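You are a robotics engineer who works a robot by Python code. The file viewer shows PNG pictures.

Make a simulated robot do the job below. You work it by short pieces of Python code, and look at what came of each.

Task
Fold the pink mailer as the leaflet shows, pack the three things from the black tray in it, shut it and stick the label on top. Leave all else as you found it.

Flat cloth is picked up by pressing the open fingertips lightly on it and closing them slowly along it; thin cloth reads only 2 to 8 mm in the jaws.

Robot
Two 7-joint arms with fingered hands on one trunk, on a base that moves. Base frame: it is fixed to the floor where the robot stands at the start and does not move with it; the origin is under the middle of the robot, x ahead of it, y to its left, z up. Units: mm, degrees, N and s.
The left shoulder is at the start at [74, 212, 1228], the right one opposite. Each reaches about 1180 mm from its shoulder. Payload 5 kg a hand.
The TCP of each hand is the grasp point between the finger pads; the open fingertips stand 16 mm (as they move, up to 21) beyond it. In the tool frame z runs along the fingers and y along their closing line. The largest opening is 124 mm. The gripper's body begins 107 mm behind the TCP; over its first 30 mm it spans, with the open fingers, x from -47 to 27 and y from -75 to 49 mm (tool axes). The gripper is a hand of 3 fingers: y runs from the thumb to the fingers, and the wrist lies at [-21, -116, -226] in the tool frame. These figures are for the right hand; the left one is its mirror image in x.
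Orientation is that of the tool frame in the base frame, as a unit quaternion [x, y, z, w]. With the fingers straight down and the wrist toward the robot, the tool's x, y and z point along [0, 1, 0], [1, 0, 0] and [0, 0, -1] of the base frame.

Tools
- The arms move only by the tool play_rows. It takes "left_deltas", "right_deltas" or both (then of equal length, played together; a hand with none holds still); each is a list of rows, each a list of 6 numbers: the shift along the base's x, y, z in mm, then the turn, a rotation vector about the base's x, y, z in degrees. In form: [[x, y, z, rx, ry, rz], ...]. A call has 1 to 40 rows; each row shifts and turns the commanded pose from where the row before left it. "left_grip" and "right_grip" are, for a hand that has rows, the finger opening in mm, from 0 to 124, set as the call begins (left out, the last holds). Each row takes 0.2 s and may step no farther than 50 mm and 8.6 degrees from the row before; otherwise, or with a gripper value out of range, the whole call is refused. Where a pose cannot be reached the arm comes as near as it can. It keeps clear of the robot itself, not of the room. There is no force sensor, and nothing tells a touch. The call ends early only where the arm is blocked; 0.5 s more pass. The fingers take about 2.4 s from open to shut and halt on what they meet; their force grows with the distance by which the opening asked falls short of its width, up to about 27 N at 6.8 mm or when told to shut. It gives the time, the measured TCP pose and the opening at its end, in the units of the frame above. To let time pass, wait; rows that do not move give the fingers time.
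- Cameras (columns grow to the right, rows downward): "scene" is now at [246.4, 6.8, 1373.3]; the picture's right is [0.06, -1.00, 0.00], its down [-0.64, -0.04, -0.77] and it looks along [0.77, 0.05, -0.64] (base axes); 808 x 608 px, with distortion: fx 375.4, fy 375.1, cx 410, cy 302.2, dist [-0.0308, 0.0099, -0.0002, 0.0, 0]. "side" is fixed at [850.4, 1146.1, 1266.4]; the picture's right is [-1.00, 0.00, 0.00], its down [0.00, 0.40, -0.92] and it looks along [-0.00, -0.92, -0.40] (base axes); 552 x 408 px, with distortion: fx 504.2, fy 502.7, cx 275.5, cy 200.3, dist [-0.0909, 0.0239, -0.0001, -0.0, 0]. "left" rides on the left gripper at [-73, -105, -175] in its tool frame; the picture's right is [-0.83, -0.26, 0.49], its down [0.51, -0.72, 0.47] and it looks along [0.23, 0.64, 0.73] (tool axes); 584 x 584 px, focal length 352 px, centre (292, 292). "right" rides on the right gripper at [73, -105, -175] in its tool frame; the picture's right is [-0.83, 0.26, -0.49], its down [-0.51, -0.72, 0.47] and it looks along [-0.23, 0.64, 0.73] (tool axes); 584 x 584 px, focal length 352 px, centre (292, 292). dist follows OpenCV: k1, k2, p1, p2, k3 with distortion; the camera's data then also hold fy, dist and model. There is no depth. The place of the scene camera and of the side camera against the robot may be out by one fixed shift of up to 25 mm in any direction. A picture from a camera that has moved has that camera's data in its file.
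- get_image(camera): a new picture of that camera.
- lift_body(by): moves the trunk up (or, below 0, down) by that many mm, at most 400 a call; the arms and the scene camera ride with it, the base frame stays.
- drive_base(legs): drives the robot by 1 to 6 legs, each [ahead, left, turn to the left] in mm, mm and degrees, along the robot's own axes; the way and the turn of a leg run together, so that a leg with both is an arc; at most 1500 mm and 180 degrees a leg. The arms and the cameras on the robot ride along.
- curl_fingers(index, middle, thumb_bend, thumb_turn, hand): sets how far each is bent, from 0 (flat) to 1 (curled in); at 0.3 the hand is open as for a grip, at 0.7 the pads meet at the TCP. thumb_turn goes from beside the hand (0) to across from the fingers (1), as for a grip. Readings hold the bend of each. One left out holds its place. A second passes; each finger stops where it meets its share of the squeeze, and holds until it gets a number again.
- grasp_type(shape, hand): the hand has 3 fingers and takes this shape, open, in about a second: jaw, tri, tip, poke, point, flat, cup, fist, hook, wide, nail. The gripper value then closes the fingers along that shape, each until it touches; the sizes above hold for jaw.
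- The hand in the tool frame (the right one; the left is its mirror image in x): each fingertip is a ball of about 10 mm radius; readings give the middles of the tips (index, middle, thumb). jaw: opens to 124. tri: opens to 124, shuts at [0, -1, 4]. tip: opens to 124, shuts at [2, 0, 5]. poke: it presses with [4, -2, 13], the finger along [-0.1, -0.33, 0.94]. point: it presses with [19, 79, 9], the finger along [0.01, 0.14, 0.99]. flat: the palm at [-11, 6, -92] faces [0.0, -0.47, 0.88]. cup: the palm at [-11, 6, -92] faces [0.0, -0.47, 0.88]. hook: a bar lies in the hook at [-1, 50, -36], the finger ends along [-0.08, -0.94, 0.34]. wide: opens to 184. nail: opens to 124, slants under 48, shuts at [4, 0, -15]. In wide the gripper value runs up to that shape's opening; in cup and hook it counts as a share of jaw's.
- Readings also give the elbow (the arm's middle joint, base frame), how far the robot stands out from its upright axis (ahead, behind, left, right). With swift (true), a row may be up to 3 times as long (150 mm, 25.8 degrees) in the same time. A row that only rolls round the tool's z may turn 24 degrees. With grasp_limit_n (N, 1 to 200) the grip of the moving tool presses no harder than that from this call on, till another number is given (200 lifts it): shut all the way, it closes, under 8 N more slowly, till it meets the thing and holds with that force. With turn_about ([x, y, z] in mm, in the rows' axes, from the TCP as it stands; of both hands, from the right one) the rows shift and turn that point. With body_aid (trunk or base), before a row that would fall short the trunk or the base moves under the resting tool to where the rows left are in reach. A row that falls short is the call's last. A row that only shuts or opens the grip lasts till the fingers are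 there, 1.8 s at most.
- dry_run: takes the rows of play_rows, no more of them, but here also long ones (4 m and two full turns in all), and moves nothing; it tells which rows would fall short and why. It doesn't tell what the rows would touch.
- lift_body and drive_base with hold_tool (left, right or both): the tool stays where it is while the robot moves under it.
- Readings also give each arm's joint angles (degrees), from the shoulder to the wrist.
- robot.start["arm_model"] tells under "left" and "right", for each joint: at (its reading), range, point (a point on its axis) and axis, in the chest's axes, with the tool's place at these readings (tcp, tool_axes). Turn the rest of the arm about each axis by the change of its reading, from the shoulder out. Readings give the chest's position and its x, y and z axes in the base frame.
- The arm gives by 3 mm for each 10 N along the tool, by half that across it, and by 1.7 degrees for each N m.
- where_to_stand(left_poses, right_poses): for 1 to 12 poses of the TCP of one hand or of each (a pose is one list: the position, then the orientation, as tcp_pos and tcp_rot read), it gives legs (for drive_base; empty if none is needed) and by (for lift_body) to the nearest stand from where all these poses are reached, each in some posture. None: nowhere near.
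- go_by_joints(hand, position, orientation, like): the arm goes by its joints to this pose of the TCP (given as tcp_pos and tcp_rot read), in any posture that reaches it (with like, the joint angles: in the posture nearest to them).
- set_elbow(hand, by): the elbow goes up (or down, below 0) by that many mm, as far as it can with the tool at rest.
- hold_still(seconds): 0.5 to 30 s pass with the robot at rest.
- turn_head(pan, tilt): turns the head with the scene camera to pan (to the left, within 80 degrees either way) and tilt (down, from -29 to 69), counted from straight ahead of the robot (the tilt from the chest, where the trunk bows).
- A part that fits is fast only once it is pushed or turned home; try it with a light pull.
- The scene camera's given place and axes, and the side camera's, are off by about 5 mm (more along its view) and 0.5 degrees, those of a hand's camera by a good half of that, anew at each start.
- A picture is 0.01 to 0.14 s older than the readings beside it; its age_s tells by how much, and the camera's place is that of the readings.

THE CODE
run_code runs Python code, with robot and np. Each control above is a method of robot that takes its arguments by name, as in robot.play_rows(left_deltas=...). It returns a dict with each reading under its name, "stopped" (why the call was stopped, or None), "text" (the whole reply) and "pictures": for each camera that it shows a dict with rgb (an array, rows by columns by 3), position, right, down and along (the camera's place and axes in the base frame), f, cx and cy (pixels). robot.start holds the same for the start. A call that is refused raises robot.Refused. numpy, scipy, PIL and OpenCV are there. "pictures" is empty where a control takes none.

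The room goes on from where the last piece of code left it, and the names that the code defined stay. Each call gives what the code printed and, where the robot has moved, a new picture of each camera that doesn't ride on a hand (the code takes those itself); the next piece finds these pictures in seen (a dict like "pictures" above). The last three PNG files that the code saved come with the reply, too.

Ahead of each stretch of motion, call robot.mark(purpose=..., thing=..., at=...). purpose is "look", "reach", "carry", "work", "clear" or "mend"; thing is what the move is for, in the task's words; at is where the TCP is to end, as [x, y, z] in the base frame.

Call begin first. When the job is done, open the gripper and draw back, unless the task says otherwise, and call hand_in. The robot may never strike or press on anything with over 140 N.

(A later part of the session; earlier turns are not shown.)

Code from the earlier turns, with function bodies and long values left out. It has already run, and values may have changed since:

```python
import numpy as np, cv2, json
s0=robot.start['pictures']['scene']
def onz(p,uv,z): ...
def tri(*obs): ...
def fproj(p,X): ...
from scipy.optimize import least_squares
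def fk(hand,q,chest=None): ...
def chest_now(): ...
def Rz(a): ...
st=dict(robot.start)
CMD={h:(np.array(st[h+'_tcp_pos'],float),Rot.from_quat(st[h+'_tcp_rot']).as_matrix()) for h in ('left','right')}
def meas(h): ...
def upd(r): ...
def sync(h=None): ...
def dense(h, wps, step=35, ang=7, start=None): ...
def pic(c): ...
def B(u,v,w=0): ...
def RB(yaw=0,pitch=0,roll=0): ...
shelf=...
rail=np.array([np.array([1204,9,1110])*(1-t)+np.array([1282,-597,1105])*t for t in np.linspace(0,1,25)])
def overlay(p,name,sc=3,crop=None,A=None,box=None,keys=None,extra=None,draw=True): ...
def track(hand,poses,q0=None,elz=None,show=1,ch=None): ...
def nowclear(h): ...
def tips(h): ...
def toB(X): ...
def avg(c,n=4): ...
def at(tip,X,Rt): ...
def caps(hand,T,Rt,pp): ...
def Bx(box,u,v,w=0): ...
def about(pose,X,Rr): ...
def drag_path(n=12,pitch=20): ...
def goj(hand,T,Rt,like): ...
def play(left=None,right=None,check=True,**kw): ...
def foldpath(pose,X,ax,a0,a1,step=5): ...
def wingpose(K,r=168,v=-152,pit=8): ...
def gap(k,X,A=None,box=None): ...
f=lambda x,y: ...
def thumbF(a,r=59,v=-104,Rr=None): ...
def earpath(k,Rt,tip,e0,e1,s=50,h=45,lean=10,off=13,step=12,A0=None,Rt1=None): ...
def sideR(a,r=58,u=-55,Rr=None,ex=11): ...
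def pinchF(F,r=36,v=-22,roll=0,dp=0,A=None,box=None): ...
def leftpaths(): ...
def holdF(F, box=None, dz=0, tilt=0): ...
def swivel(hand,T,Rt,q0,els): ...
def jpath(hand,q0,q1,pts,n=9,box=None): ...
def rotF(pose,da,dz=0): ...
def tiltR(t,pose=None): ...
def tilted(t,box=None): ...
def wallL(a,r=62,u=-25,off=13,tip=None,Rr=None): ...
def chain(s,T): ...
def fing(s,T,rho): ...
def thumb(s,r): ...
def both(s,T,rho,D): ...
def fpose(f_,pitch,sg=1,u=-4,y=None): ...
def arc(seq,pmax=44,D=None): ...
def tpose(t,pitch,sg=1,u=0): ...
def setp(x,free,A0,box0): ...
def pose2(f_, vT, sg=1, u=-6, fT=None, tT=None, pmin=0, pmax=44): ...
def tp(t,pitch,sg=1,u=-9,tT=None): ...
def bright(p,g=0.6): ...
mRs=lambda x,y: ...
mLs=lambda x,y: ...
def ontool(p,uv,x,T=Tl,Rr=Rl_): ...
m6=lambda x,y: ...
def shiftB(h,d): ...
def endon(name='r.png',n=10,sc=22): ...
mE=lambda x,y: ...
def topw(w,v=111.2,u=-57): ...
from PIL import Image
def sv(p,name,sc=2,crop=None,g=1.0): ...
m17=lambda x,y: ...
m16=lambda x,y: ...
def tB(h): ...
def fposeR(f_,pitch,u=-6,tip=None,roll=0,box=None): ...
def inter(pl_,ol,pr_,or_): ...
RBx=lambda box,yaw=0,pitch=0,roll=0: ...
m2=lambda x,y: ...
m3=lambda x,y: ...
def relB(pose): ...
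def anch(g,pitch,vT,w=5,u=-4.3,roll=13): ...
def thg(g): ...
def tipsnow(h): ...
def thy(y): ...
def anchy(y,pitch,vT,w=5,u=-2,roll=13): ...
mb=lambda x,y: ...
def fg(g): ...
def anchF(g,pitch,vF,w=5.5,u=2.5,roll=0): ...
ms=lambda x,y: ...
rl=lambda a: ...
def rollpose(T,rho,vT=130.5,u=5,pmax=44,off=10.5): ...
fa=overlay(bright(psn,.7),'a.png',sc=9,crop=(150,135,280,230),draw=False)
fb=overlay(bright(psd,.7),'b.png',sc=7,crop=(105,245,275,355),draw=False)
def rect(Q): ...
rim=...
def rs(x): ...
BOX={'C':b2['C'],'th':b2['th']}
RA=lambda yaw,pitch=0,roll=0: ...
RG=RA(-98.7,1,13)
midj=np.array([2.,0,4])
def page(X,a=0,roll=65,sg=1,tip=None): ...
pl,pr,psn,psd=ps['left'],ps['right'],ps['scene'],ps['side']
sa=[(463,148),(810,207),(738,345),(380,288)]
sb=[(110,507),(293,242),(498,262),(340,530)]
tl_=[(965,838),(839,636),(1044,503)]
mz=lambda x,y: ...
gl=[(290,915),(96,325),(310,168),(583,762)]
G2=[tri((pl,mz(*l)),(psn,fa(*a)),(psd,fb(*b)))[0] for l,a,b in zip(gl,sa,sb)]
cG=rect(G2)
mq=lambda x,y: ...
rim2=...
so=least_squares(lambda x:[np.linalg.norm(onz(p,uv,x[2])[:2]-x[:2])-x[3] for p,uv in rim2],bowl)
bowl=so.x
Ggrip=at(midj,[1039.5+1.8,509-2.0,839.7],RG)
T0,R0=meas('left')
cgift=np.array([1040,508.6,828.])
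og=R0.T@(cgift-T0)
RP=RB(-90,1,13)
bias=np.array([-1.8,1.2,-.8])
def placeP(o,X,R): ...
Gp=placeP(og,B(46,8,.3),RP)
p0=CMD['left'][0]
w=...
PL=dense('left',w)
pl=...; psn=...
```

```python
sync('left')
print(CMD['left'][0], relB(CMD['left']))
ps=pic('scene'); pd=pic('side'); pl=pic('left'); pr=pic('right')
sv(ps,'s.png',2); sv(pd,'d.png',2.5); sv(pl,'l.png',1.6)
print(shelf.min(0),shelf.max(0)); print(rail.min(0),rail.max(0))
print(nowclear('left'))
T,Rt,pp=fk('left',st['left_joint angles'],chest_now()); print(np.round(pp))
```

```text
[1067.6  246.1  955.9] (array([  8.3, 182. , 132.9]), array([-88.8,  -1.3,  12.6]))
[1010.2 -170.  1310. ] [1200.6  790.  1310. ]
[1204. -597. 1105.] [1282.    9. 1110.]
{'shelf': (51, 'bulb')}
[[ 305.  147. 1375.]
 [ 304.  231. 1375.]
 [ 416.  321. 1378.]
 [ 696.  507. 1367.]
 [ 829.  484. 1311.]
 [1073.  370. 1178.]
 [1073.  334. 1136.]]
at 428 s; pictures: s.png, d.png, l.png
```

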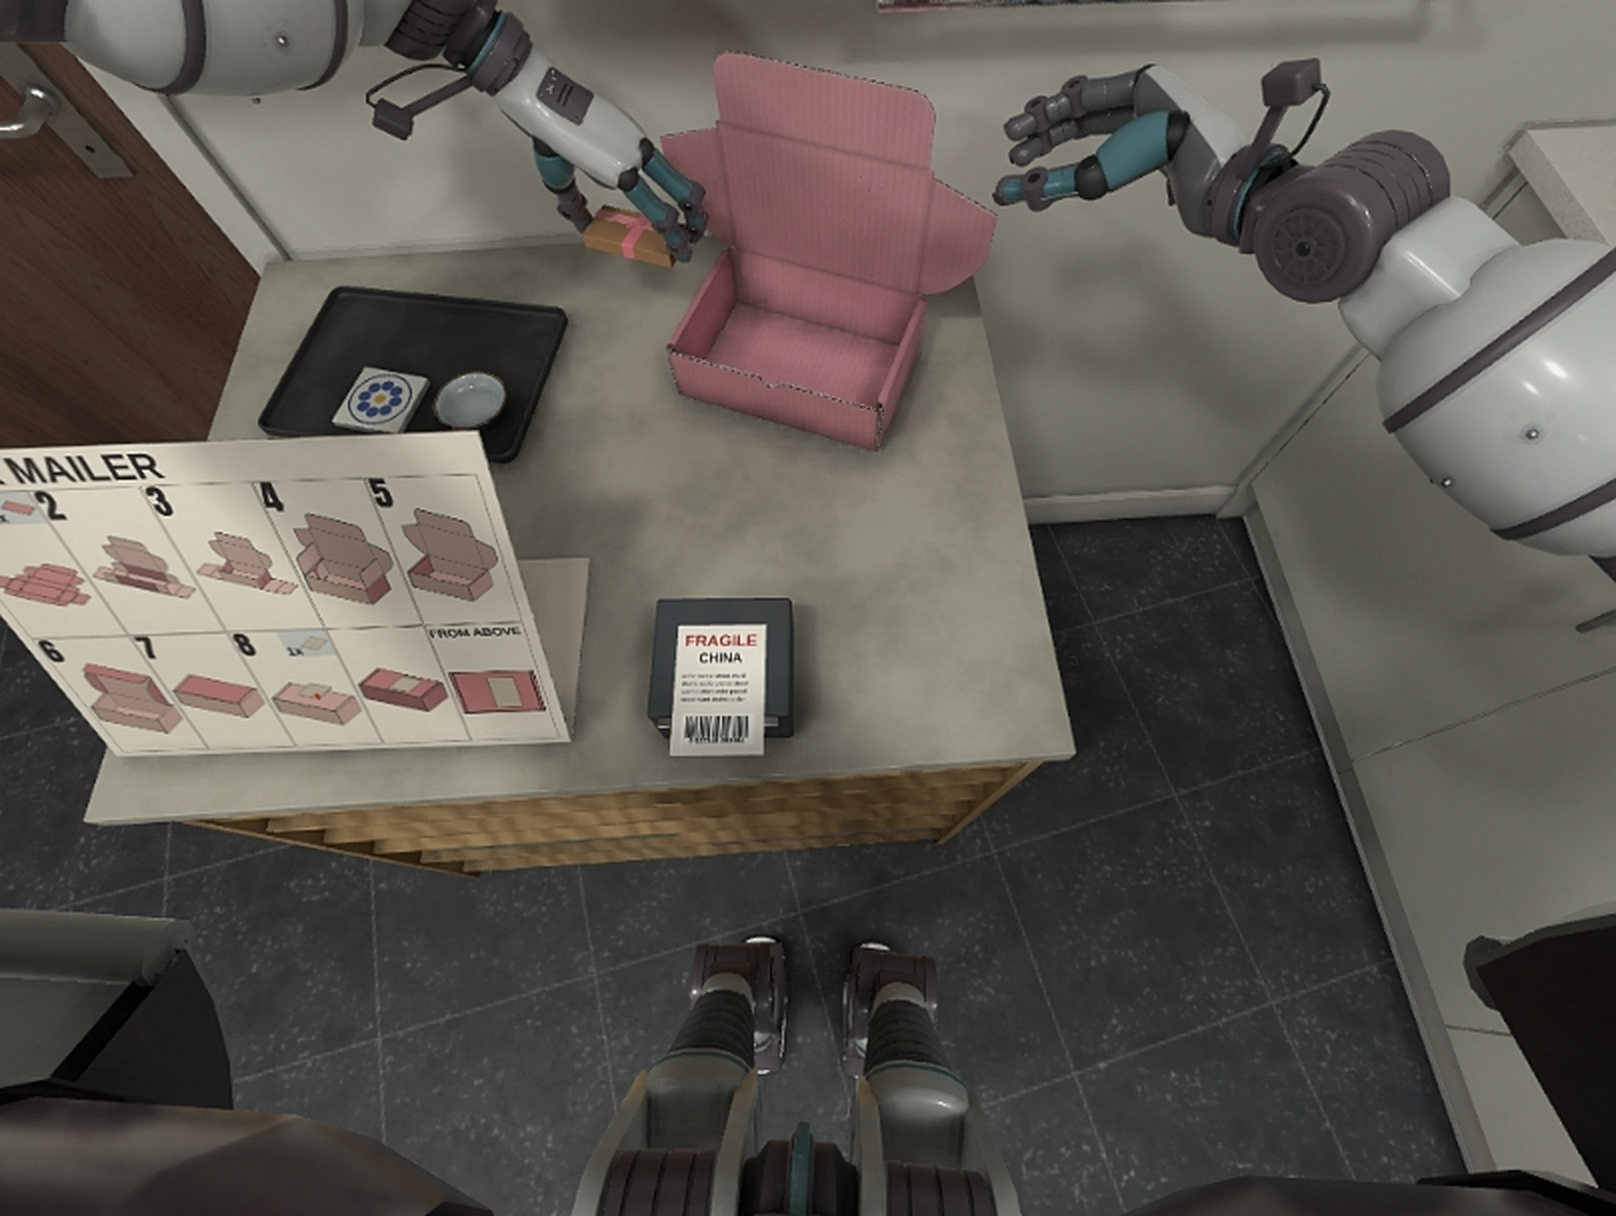

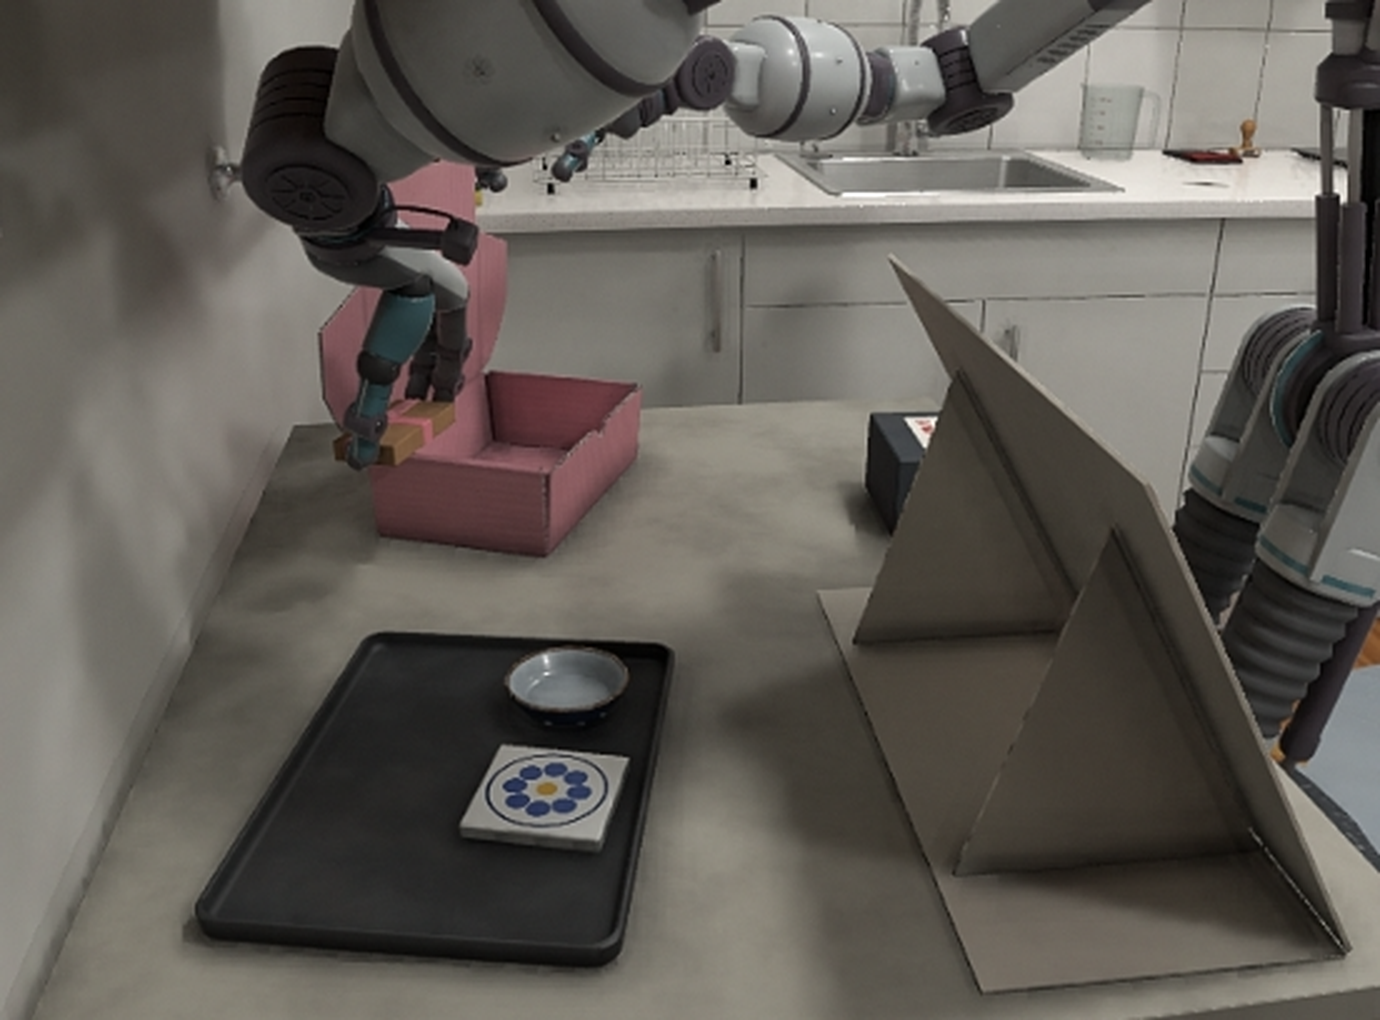

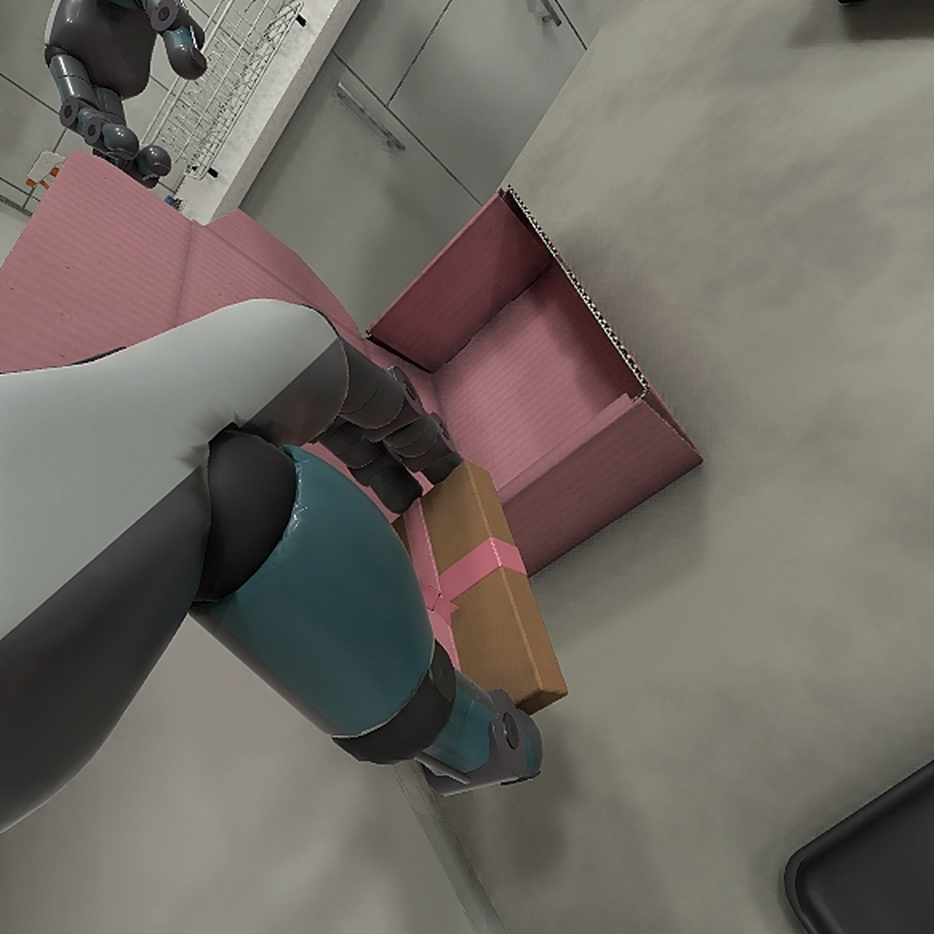

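```python
im=cv2.resize(s0['rgb'],None,fx=2,fy=2,interpolation=cv2.INTER_CUBIC).copy()
for e in fproj(s0,shelf[::3]):
    if e[0]>-900: cv2.circle(im,(int(e[0]*2),int(e[1]*2)),2,(0,255,0),-1)
Image.fromarray(im).save('a.png')
print(shelf.shape, shelf[::40].round())
```

```text
(66, 3) [[1121. -170. 1310.]
 [1176.   40. 1310.]]
at 428 s; pictures: a.png
```

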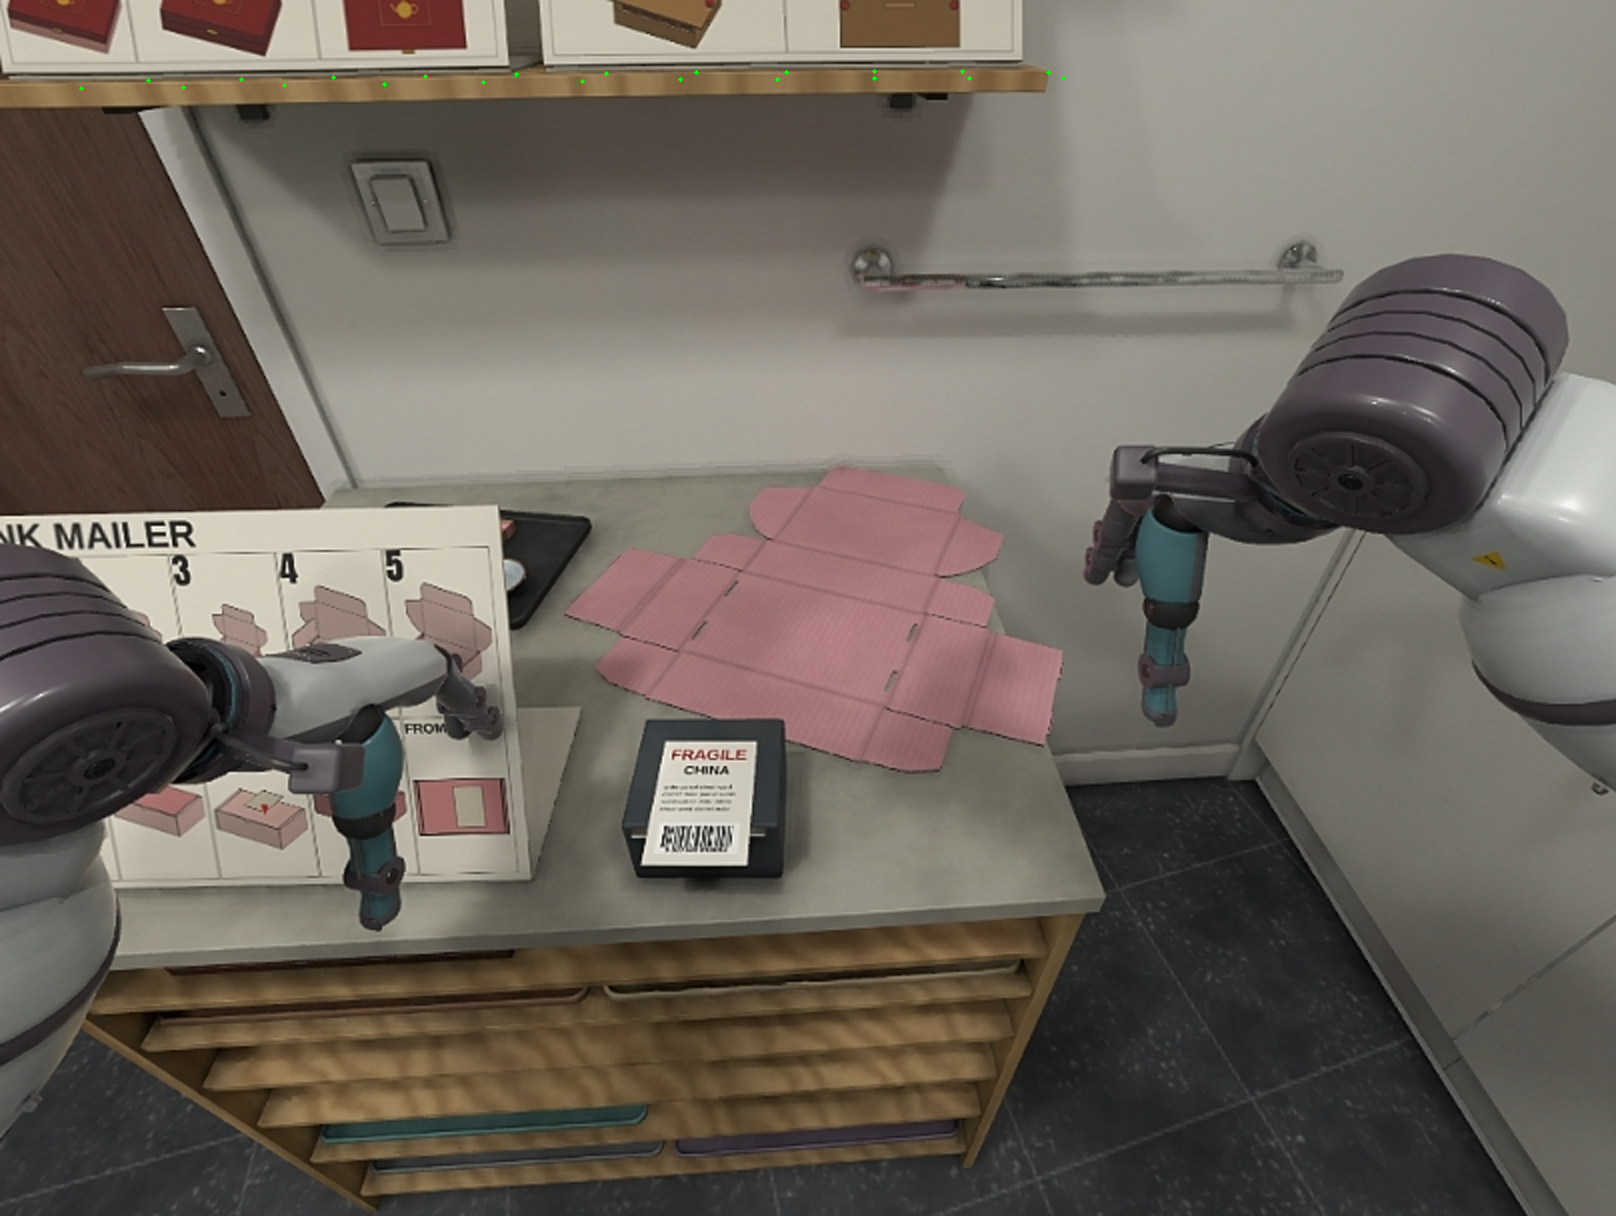

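```python
robot.mark(purpose='look',thing='wall shelf above the table',at=[1067.6,246.1,955.9])
r=robot.turn_head(pan=15,tilt=12)
psh=pic('scene'); sv(psh,'a.png',2); print(psh['position'],psh['along'])
```

```text
[ 450.2   42.2 1599.8] [ 0.9  0.3 -0.2]
at 430 s; pictures: scene, side, a.png
```

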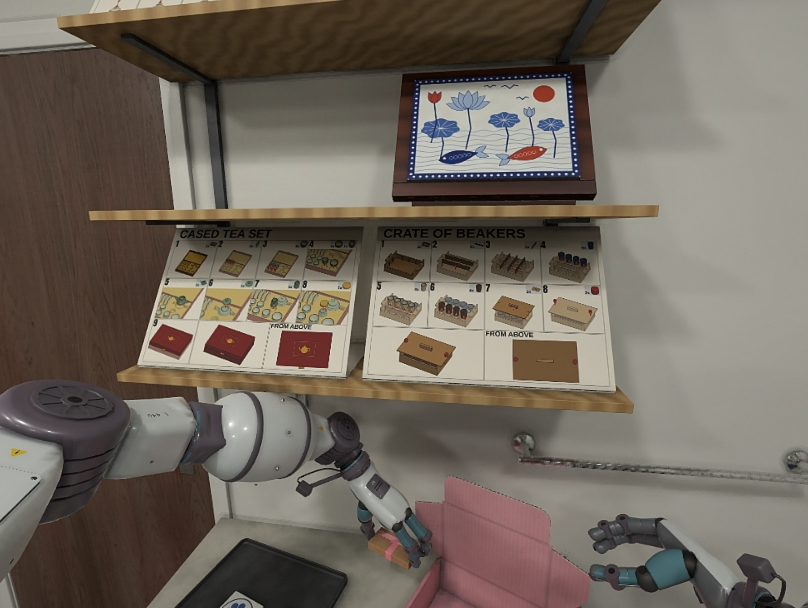

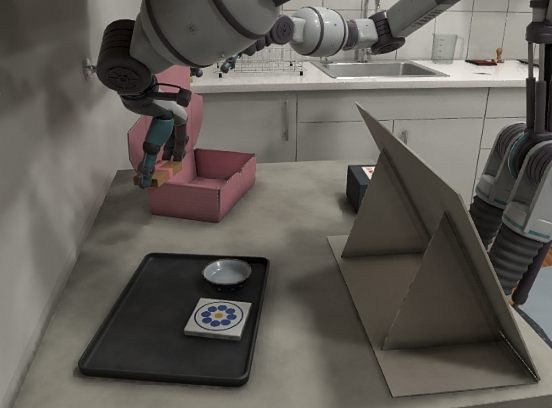

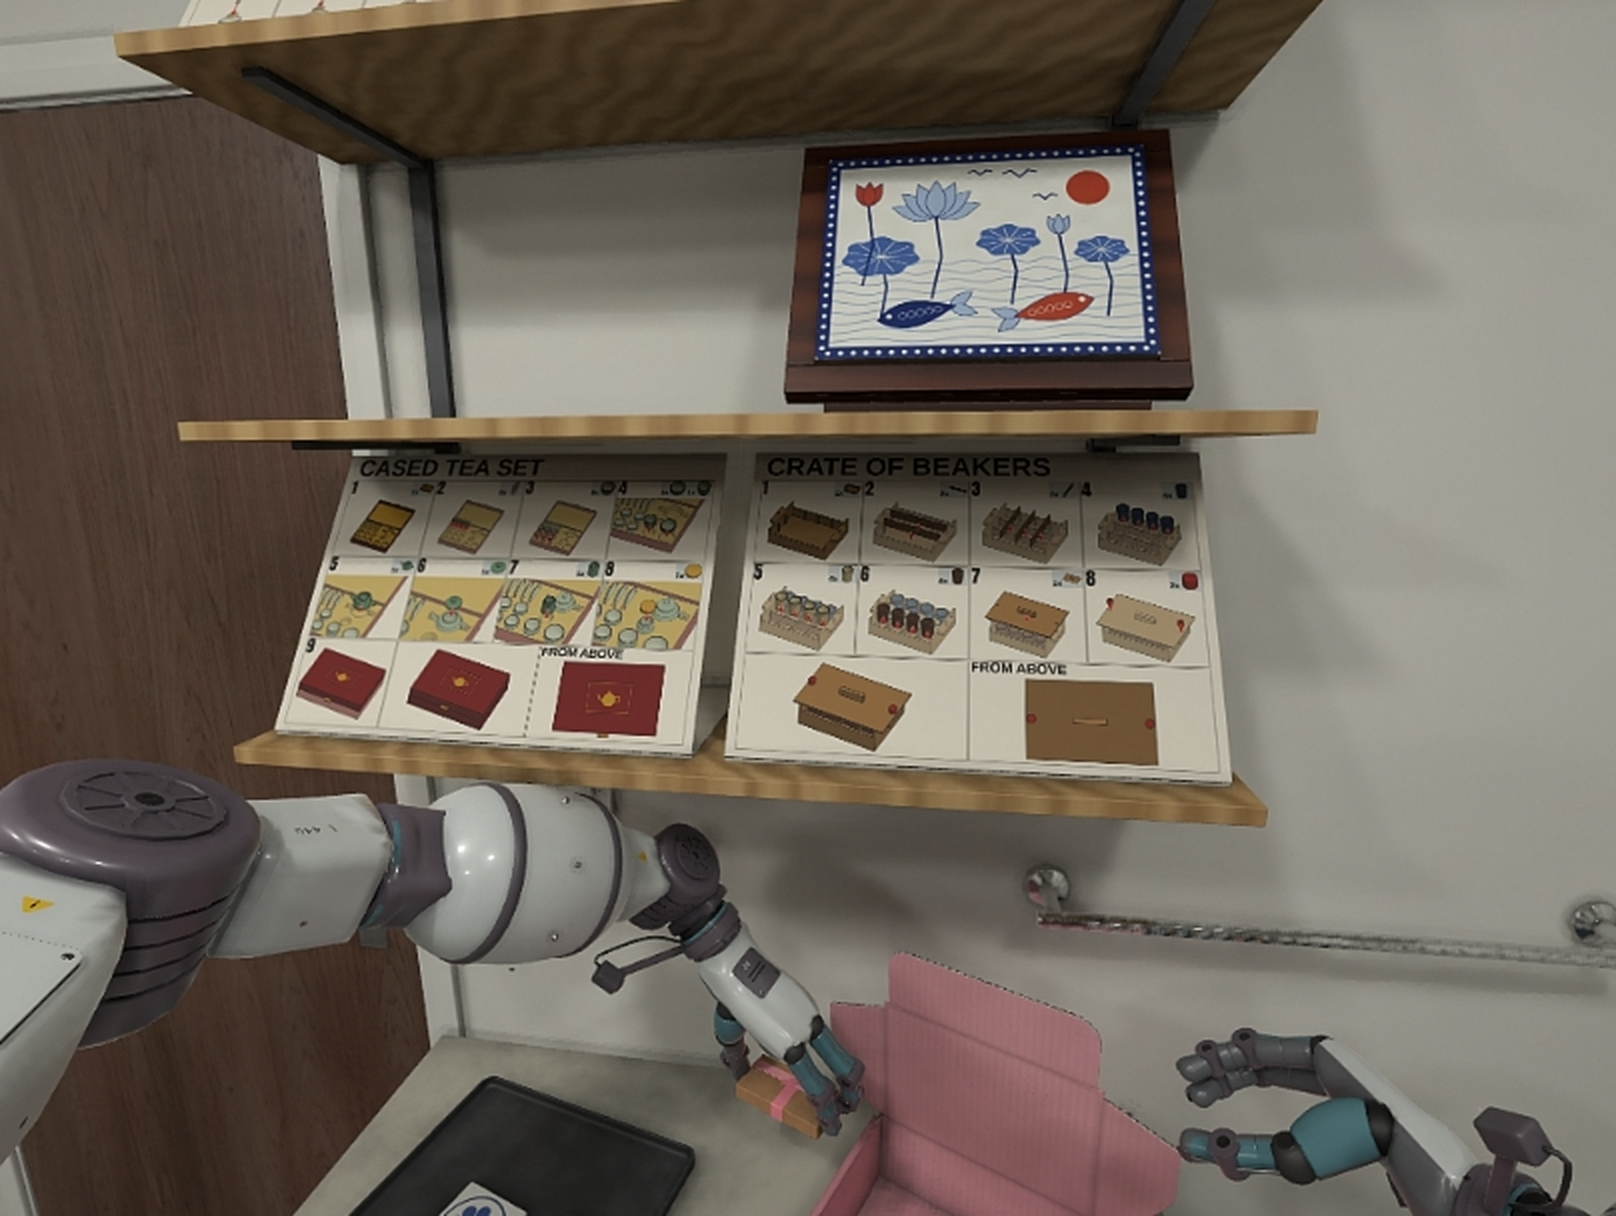

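```python
a,_=tri((s0,(1047/2,90/2)),(psh,(1266/2,825/2))); print(a,_)
b,_=tri((s0,(1046/2,67/2)),(psh,(1268/2,808/2))); print(b,_)
for uv in [(237,762),(700,790),(1266,825)]: print(onz(psh,np.array(uv)/2,a[2]))
print(tri((s0,(540/2,64/2)),(psh,(725/2,758/2))), tri((s0,(1022/2,61/2)),(psh,(1231/2,781/2))))
print(tri((s0,(862/2,283/2)),(psh,(1040/2,917/2))))
```

```text
[1062.2 -150.8 1307.8] [5.9, 5.9]
[1053.4 -146.4 1325.8] [7.2, 7.2]
[ 945.1  758.  1307.8]
[1010.   303.3 1307.8]
[1065.4 -157.6 1307.8]
(array([1044.4,  300.6, 1324.2]), [6.8, 6.8]) (array([1097.4, -131.1, 1327. ]), [6.4, 6.4])
(array([1231.8,    8.4, 1086.9]), [8.0, 8.0])
at 430 s; pictures: none, as the robot has not moved
```

```python
e0=np.array([1061,-153,0.]); e1=np.array([943,760,0.]); nn=np.array([np.cos(np.radians(7.4)),np.sin(np.radians(7.4)),0])
shelf=np.array([e0+(e1-e0)*t+nn*d+[0,0,z] for t in np.linspace(0,1,47) for d,z in ((0,1304),(0,1327),(40,1304),(90,1304),(150,1304),(30,1400),(0,1585))])
print(nowclear('left'),nowclear('right'))
print(RP.round(2), og, bias)
wp=[placeP(og,B(0,150,100),RP),placeP(og,B(5,30,92),RP),placeP(og,B(30,8,60),RP),placeP(og,B(46,8,20),RP),placeP(og,B(46,8,.3),RP)]
P=dense('left',wp,step=30)
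o=track('left',P,show=1)
```

```text
{'shelf': (-2, 'bulb')} {}
[[ 0.9 -0.3  0.2]
 [-0.3 -1.  -0.1]
 [ 0.2  0.  -1. ]] [-1.2  0.8 16. ] [-1.8  1.2 -0.8]
0 [1059.  232.  948.] [  99.   39. -121.   70.  -31.   52.   71.] 0.0 [ 697.  507. 1366.] {'shelf': (6, 'bulb')}
1 [1050.  218.  940.] [  99.   38. -121.   71.  -32.   50.   72.] 0.0 [ 698.  505. 1365.] {'shelf': (14, 'bulb')}
2 [1044.  195.  938.] [  99.   38. -121.   73.  -33.   48.   74.] 0.0 [ 702.  500. 1365.] {'shelf': (17, 'bulb')}
3 [1038.  172.  936.] [  99.   37. -121.   75.  -34.   46.   76.] 0.0 [ 706.  493. 1366.] {'shelf': (21, 'bulb')}
4 [1032.  149.  935.] [  99.   36. -121.   77.  -35.   44.   78.] 0.0 [ 711.  485. 1366.] {'shelf': (25, 'bulb')}
5 [1026.  125.  933.] [  99.   34. -121.   78.  -36.   42.   80.] 0.0 [ 716.  477. 1366.] {'shelf': (28, 'bulb')}
6 [1021.  102.  932.] [  99.   33. -121.   79.  -37.   41.   82.] 0.0 [ 722.  467. 1366.] {'shelf': (32, 'bulb')}
7 [1029.   88.  916.] [  97.   31. -120.   76.  -36.   40.   82.] 0.0 [ 730.  450. 1353.] {'shelf': (38, 'bulb')}
8 [1038.   74.  900.] [  95.   28. -120.   73.  -36.   41.   81.] 0.0 [ 738.  432. 1340.] {'shelf': (46, 'bulb')}
9 [1046.   71.  880.] [  94.   27. -120.   70.  -34.   41.   79.] 0.0 [ 742.  420. 1325.] {'shelf': (57, 'bulb')}
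10 [1054.   69.  860.] [  92.   25. -119.   66.  -33.   42.   76.] 0.0 [ 745.  408. 1309.] {'shelf': (68, 'bulb')}
11 [1054.   69.  840.] [  90.   24. -120.   64.  -32.   41.   74.] 0.0 [ 746.  401. 1296.] {'shelf': (82, 'bulb')}
at 430 s; pictures: none, as the robot has not moved
```

```python
for ez in (1300,1260):
    print(ez)
    o=track('left',[CMD['left']]+P,elz=ez,show=2)
```

```text
1300
0 [1068.  246.  956.] [  89.   42. -101.   67.  -48.   60.   79.] 0.0 [ 679.  524. 1311.] {'shelf': (16, 'bulb')}
2 [1050.  218.  940.] [ 87.  42. -99.  71. -51.  57.  81.] 0.0 [ 676.  524. 1300.] {'shelf': (36, 'bulb')}
4 [1038.  172.  936.] [  87.   40. -100.   75.  -54.   54.   86.] 0.0 [ 684.  513. 1298.] {'shelf': (43, 'bulb')}
6 [1026.  125.  933.] [  87.   38. -101.   78.  -56.   50.   91.] 0.0 [ 695.  498. 1297.] {'shelf': (51, 'bulb')}
8 [1029.   88.  916.] [  87.   34. -103.   76.  -55.   47.   91.] 0.0 [ 711.  471. 1293.] {'shelf': (59, 'bulb')}
10 [1046.   71.  880.] [  88.   29. -109.   70.  -47.   45.   85.] 0.0 [ 730.  434. 1291.] {'shelf': (71, 'bulb')}
12 [1054.   69.  840.] [  89.   25. -118.   64.  -35.   42.   76.] 0.0 [ 744.  404. 1290.] {'shelf': (85, 'bulb')}
1260
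0 [1068.  246.  956.] [ 82.  42. -87.  67. -58.  64.  83.] 0.0 [ 669.  526. 1272.] {'leaf': (116, 'upper'), 'shelf': (30, 'bulb')}
2 [1050.  218.  940.] [ 80.  42. -86.  71. -61.  62.  85.] 0.0 [ 665.  526. 1260.] {'leaf': (104, 'upper'), 'shelf': (50, 'bulb')}
4 [1038.  172.  936.] [ 80.  40. -88.  75. -63.  59.  90.] 0.0 [ 673.  515. 1259.] {'leaf': (103, 'upper'), 'shelf': (57, 'bulb')}
6 [1026.  125.  933.] [ 81.  38. -89.  78. -65.  55.  94.] 0.0 [ 683.  501. 1258.] {'leaf': (102, 'upper'), 'shelf': (64, 'bulb')}
8 [1029.   88.  916.] [ 81.  35. -92.  76. -64.  52.  95.] 0.0 [ 699.  475. 1256.] {'leaf': (100, 'upper'), 'shelf': (72, 'bulb')}
10 [1046.   71.  880.] [ 82.  30. -98.  70. -58.  49.  90.] 0.0 [ 718.  443. 1255.] {'leaf': (101, 'upper'), 'shelf': (85, 'bulb')}
12 [1054.   69.  840.] [  83.   27. -106.   64.  -49.   46.   82.] 0.0 [ 730.  417. 1255.] {'leaf': (102, 'upper'), 'shelf': (102, 'bulb')}
at 430 s; pictures: none, as the robot has not moved
```

```python
robot.mark(purpose='mend',thing='left elbow, down and clear of the shelf',at=[1067.6,246.1,955.9])
r=robot.set_elbow(hand='left',by=-120); upd(r); print(r['text'][:300])
r=robot.turn_head(pan=3,tilt=66); upd(r)
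sync('left'); print(st['left_joint angles'],st['left_elbow'],nowclear('left'),st['left_grip_width'],relB(CMD['left']))
```

```text
time_s: 431.3
left_tcp_pos: [1067.6, 247.1, 956.6]
left_tcp_rot: [0.985, -0.132, 0.107, 0.026]
left_grip_width: 99.1
left_shape: wide
left_bend: [0.38, 0.38, 0.39, 0.99]
left_fingertips: [[-7.6, 58.0, 5.9], [15.8, 59.4, 5.4], [0.1, -56.9, 4.1]]
left_joint angles: [77.5, 41.7, -78.9, 67.4, -64.0, 67.
[77.5, 41.7, -79.0, 67.5, -63.9, 67.5, 84.7] [665.8, 524.7, 1249.7] {'leaf': (94, 'upper'), 'shelf': (39, 'bulb')} 99.1 (array([  7.9, 182.7, 132.7]), array([-88.8,  -1.3,  12.6]))
at 433 s; pictures: scene, side
```

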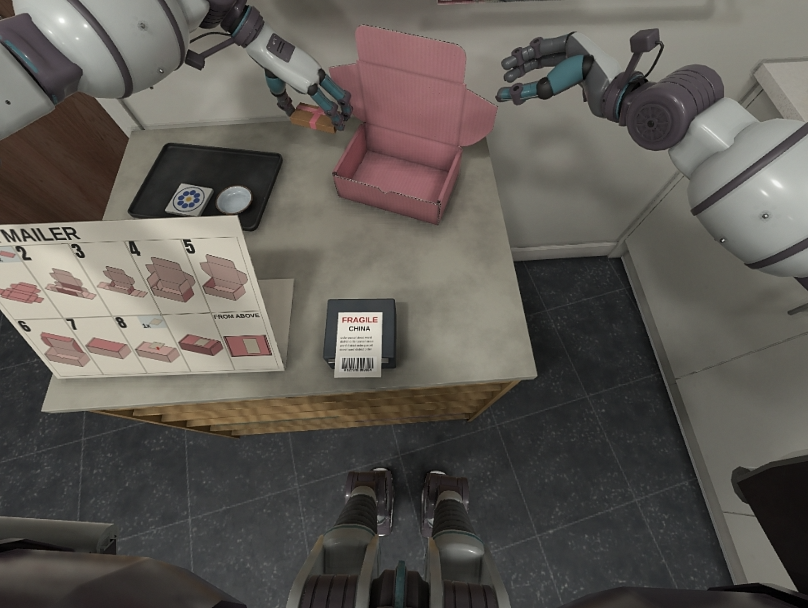

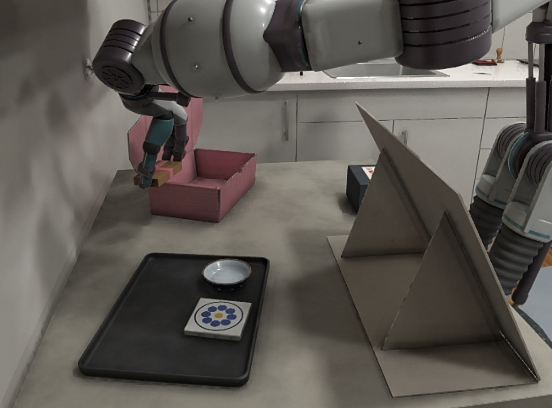

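```python
wp=[placeP(og,B(-3,140,100),RP),placeP(og,B(5,30,94),RP),placeP(og,B(25,10,66),RP),placeP(og,B(44,8,25),RP)]
P=dense('left',wp,step=32)
robot.mark(purpose='carry',thing='gift',at=list(placeP(og,B(46,8,.3),RP)[0]))
r=play(left=P); print(r['stopped'],st['left_joint angles'],st['left_elbow'],nowclear('left'),st['left_grip_width'],relB(meas('left')))
pl=pic('left'); ps=pic('scene'); sv(pl,'l.png',1.6); overlay(ps,'s.png',None)
```

```text
left tcp [1051.1   69.5  863.3] err [-0.5 -0.2 -1.4] [ 0.1 -0.  -0.1] grip 99.4 elbow [700.1, 434.0, 1190.9] q [72.9, 29.0, -82.5, 67.1, -71.2, 56.3, 92.2]
None [72.9, 29.0, -82.5, 67.1, -71.2, 56.3, 92.2] [700.1, 434.0, 1190.9] {'leaf': (40, 'upper'), 'shelf': (116, 'bulb')} 99.4 (array([43.2,  8.1, 40.3]), array([-90.1,  -0.9,  13. ]))
s.png crop (307, 4, 516, 244) sc 5.0
at 436 s; pictures: scene, side, l.png, s.png
```

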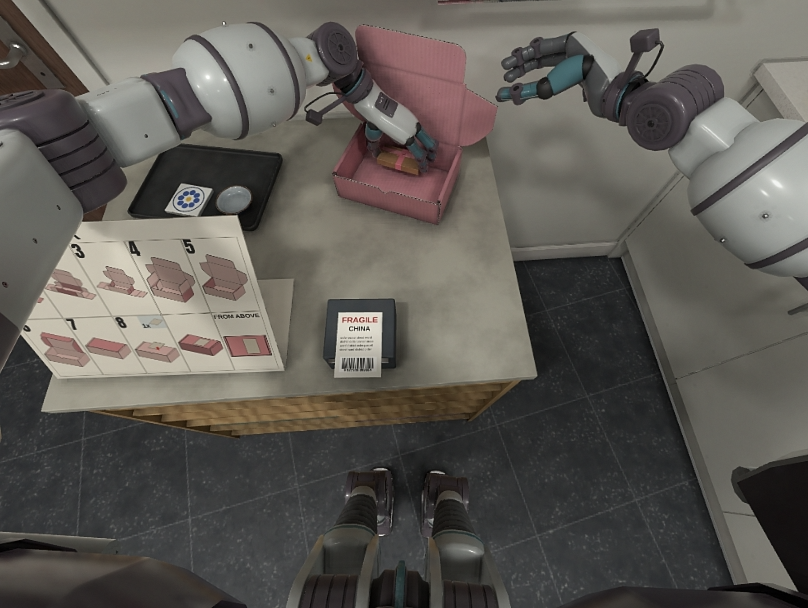

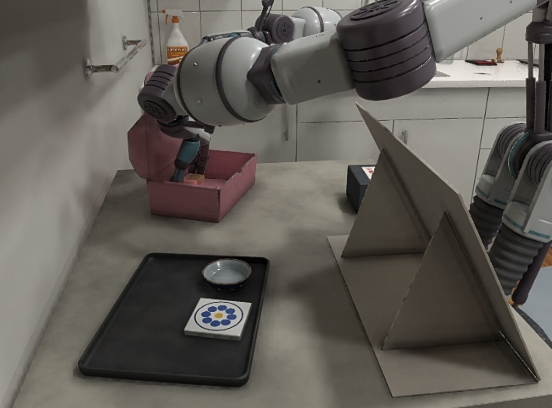

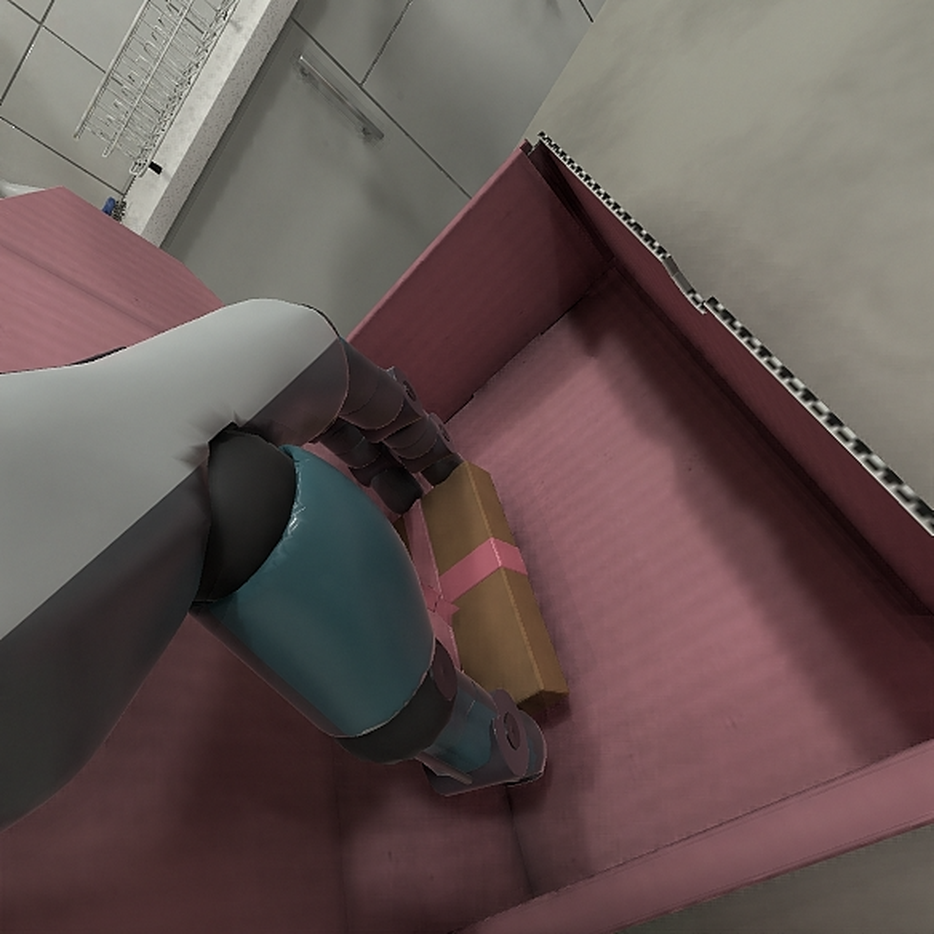

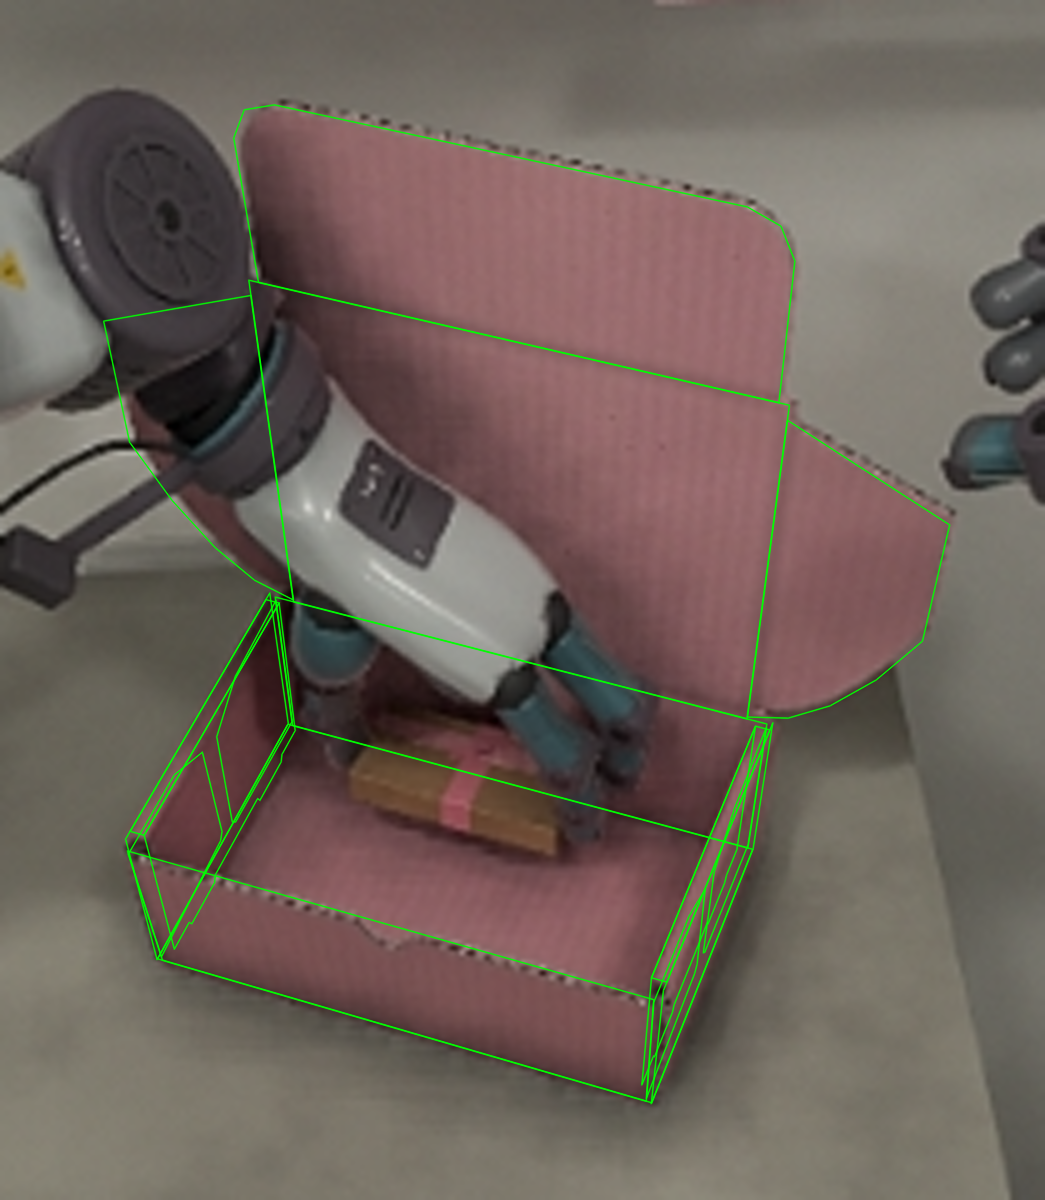

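```python
robot.mark(purpose='carry',thing='gift',at=list(placeP(og,B(46,8,.3),RP)[0]))
r=robot.set_elbow(hand='left',by=35); upd(r); print(st['left_elbow'],nowclear('left'))
P=dense('left',[placeP(og,B(46,8,6),RP),placeP(og,B(46,8,1.2),RP)+(3,)],step=12)
r=play(left=P); print(r['stopped'],st['left_elbow'],nowclear('left'),st['left_grip_width'],relB(meas('left')))
T,R=meas('left'); print(Bx(T+R@og) if False else Rz(-BOX['th'])@(T+R@og-BOX['C']))
pl=pic('left'); sv(pl,'l.png',1.6)
```

```text
[711.7, 436.3, 1225.0] {'leaf': (72, 'upper'), 'shelf': (104, 'bulb')}
left tcp [1052.3   68.   840.8] err [-1.2 -1.1 -0.1] [ 0.   0.1 -0. ] grip 99.4 elbow [711.0, 425.3, 1211.9] q [76.4, 27.8, -92.1, 64.2, -62.1, 51.4, 87.4]
None [711.0, 425.3, 1211.9] {'leaf': (59, 'upper')} 99.4 (array([44.7,  7. , 17.8]), array([-90. ,  -1. ,  12.9]))
[47.2  5.9  1.9]
at 438 s; pictures: scene, side, l.png
```

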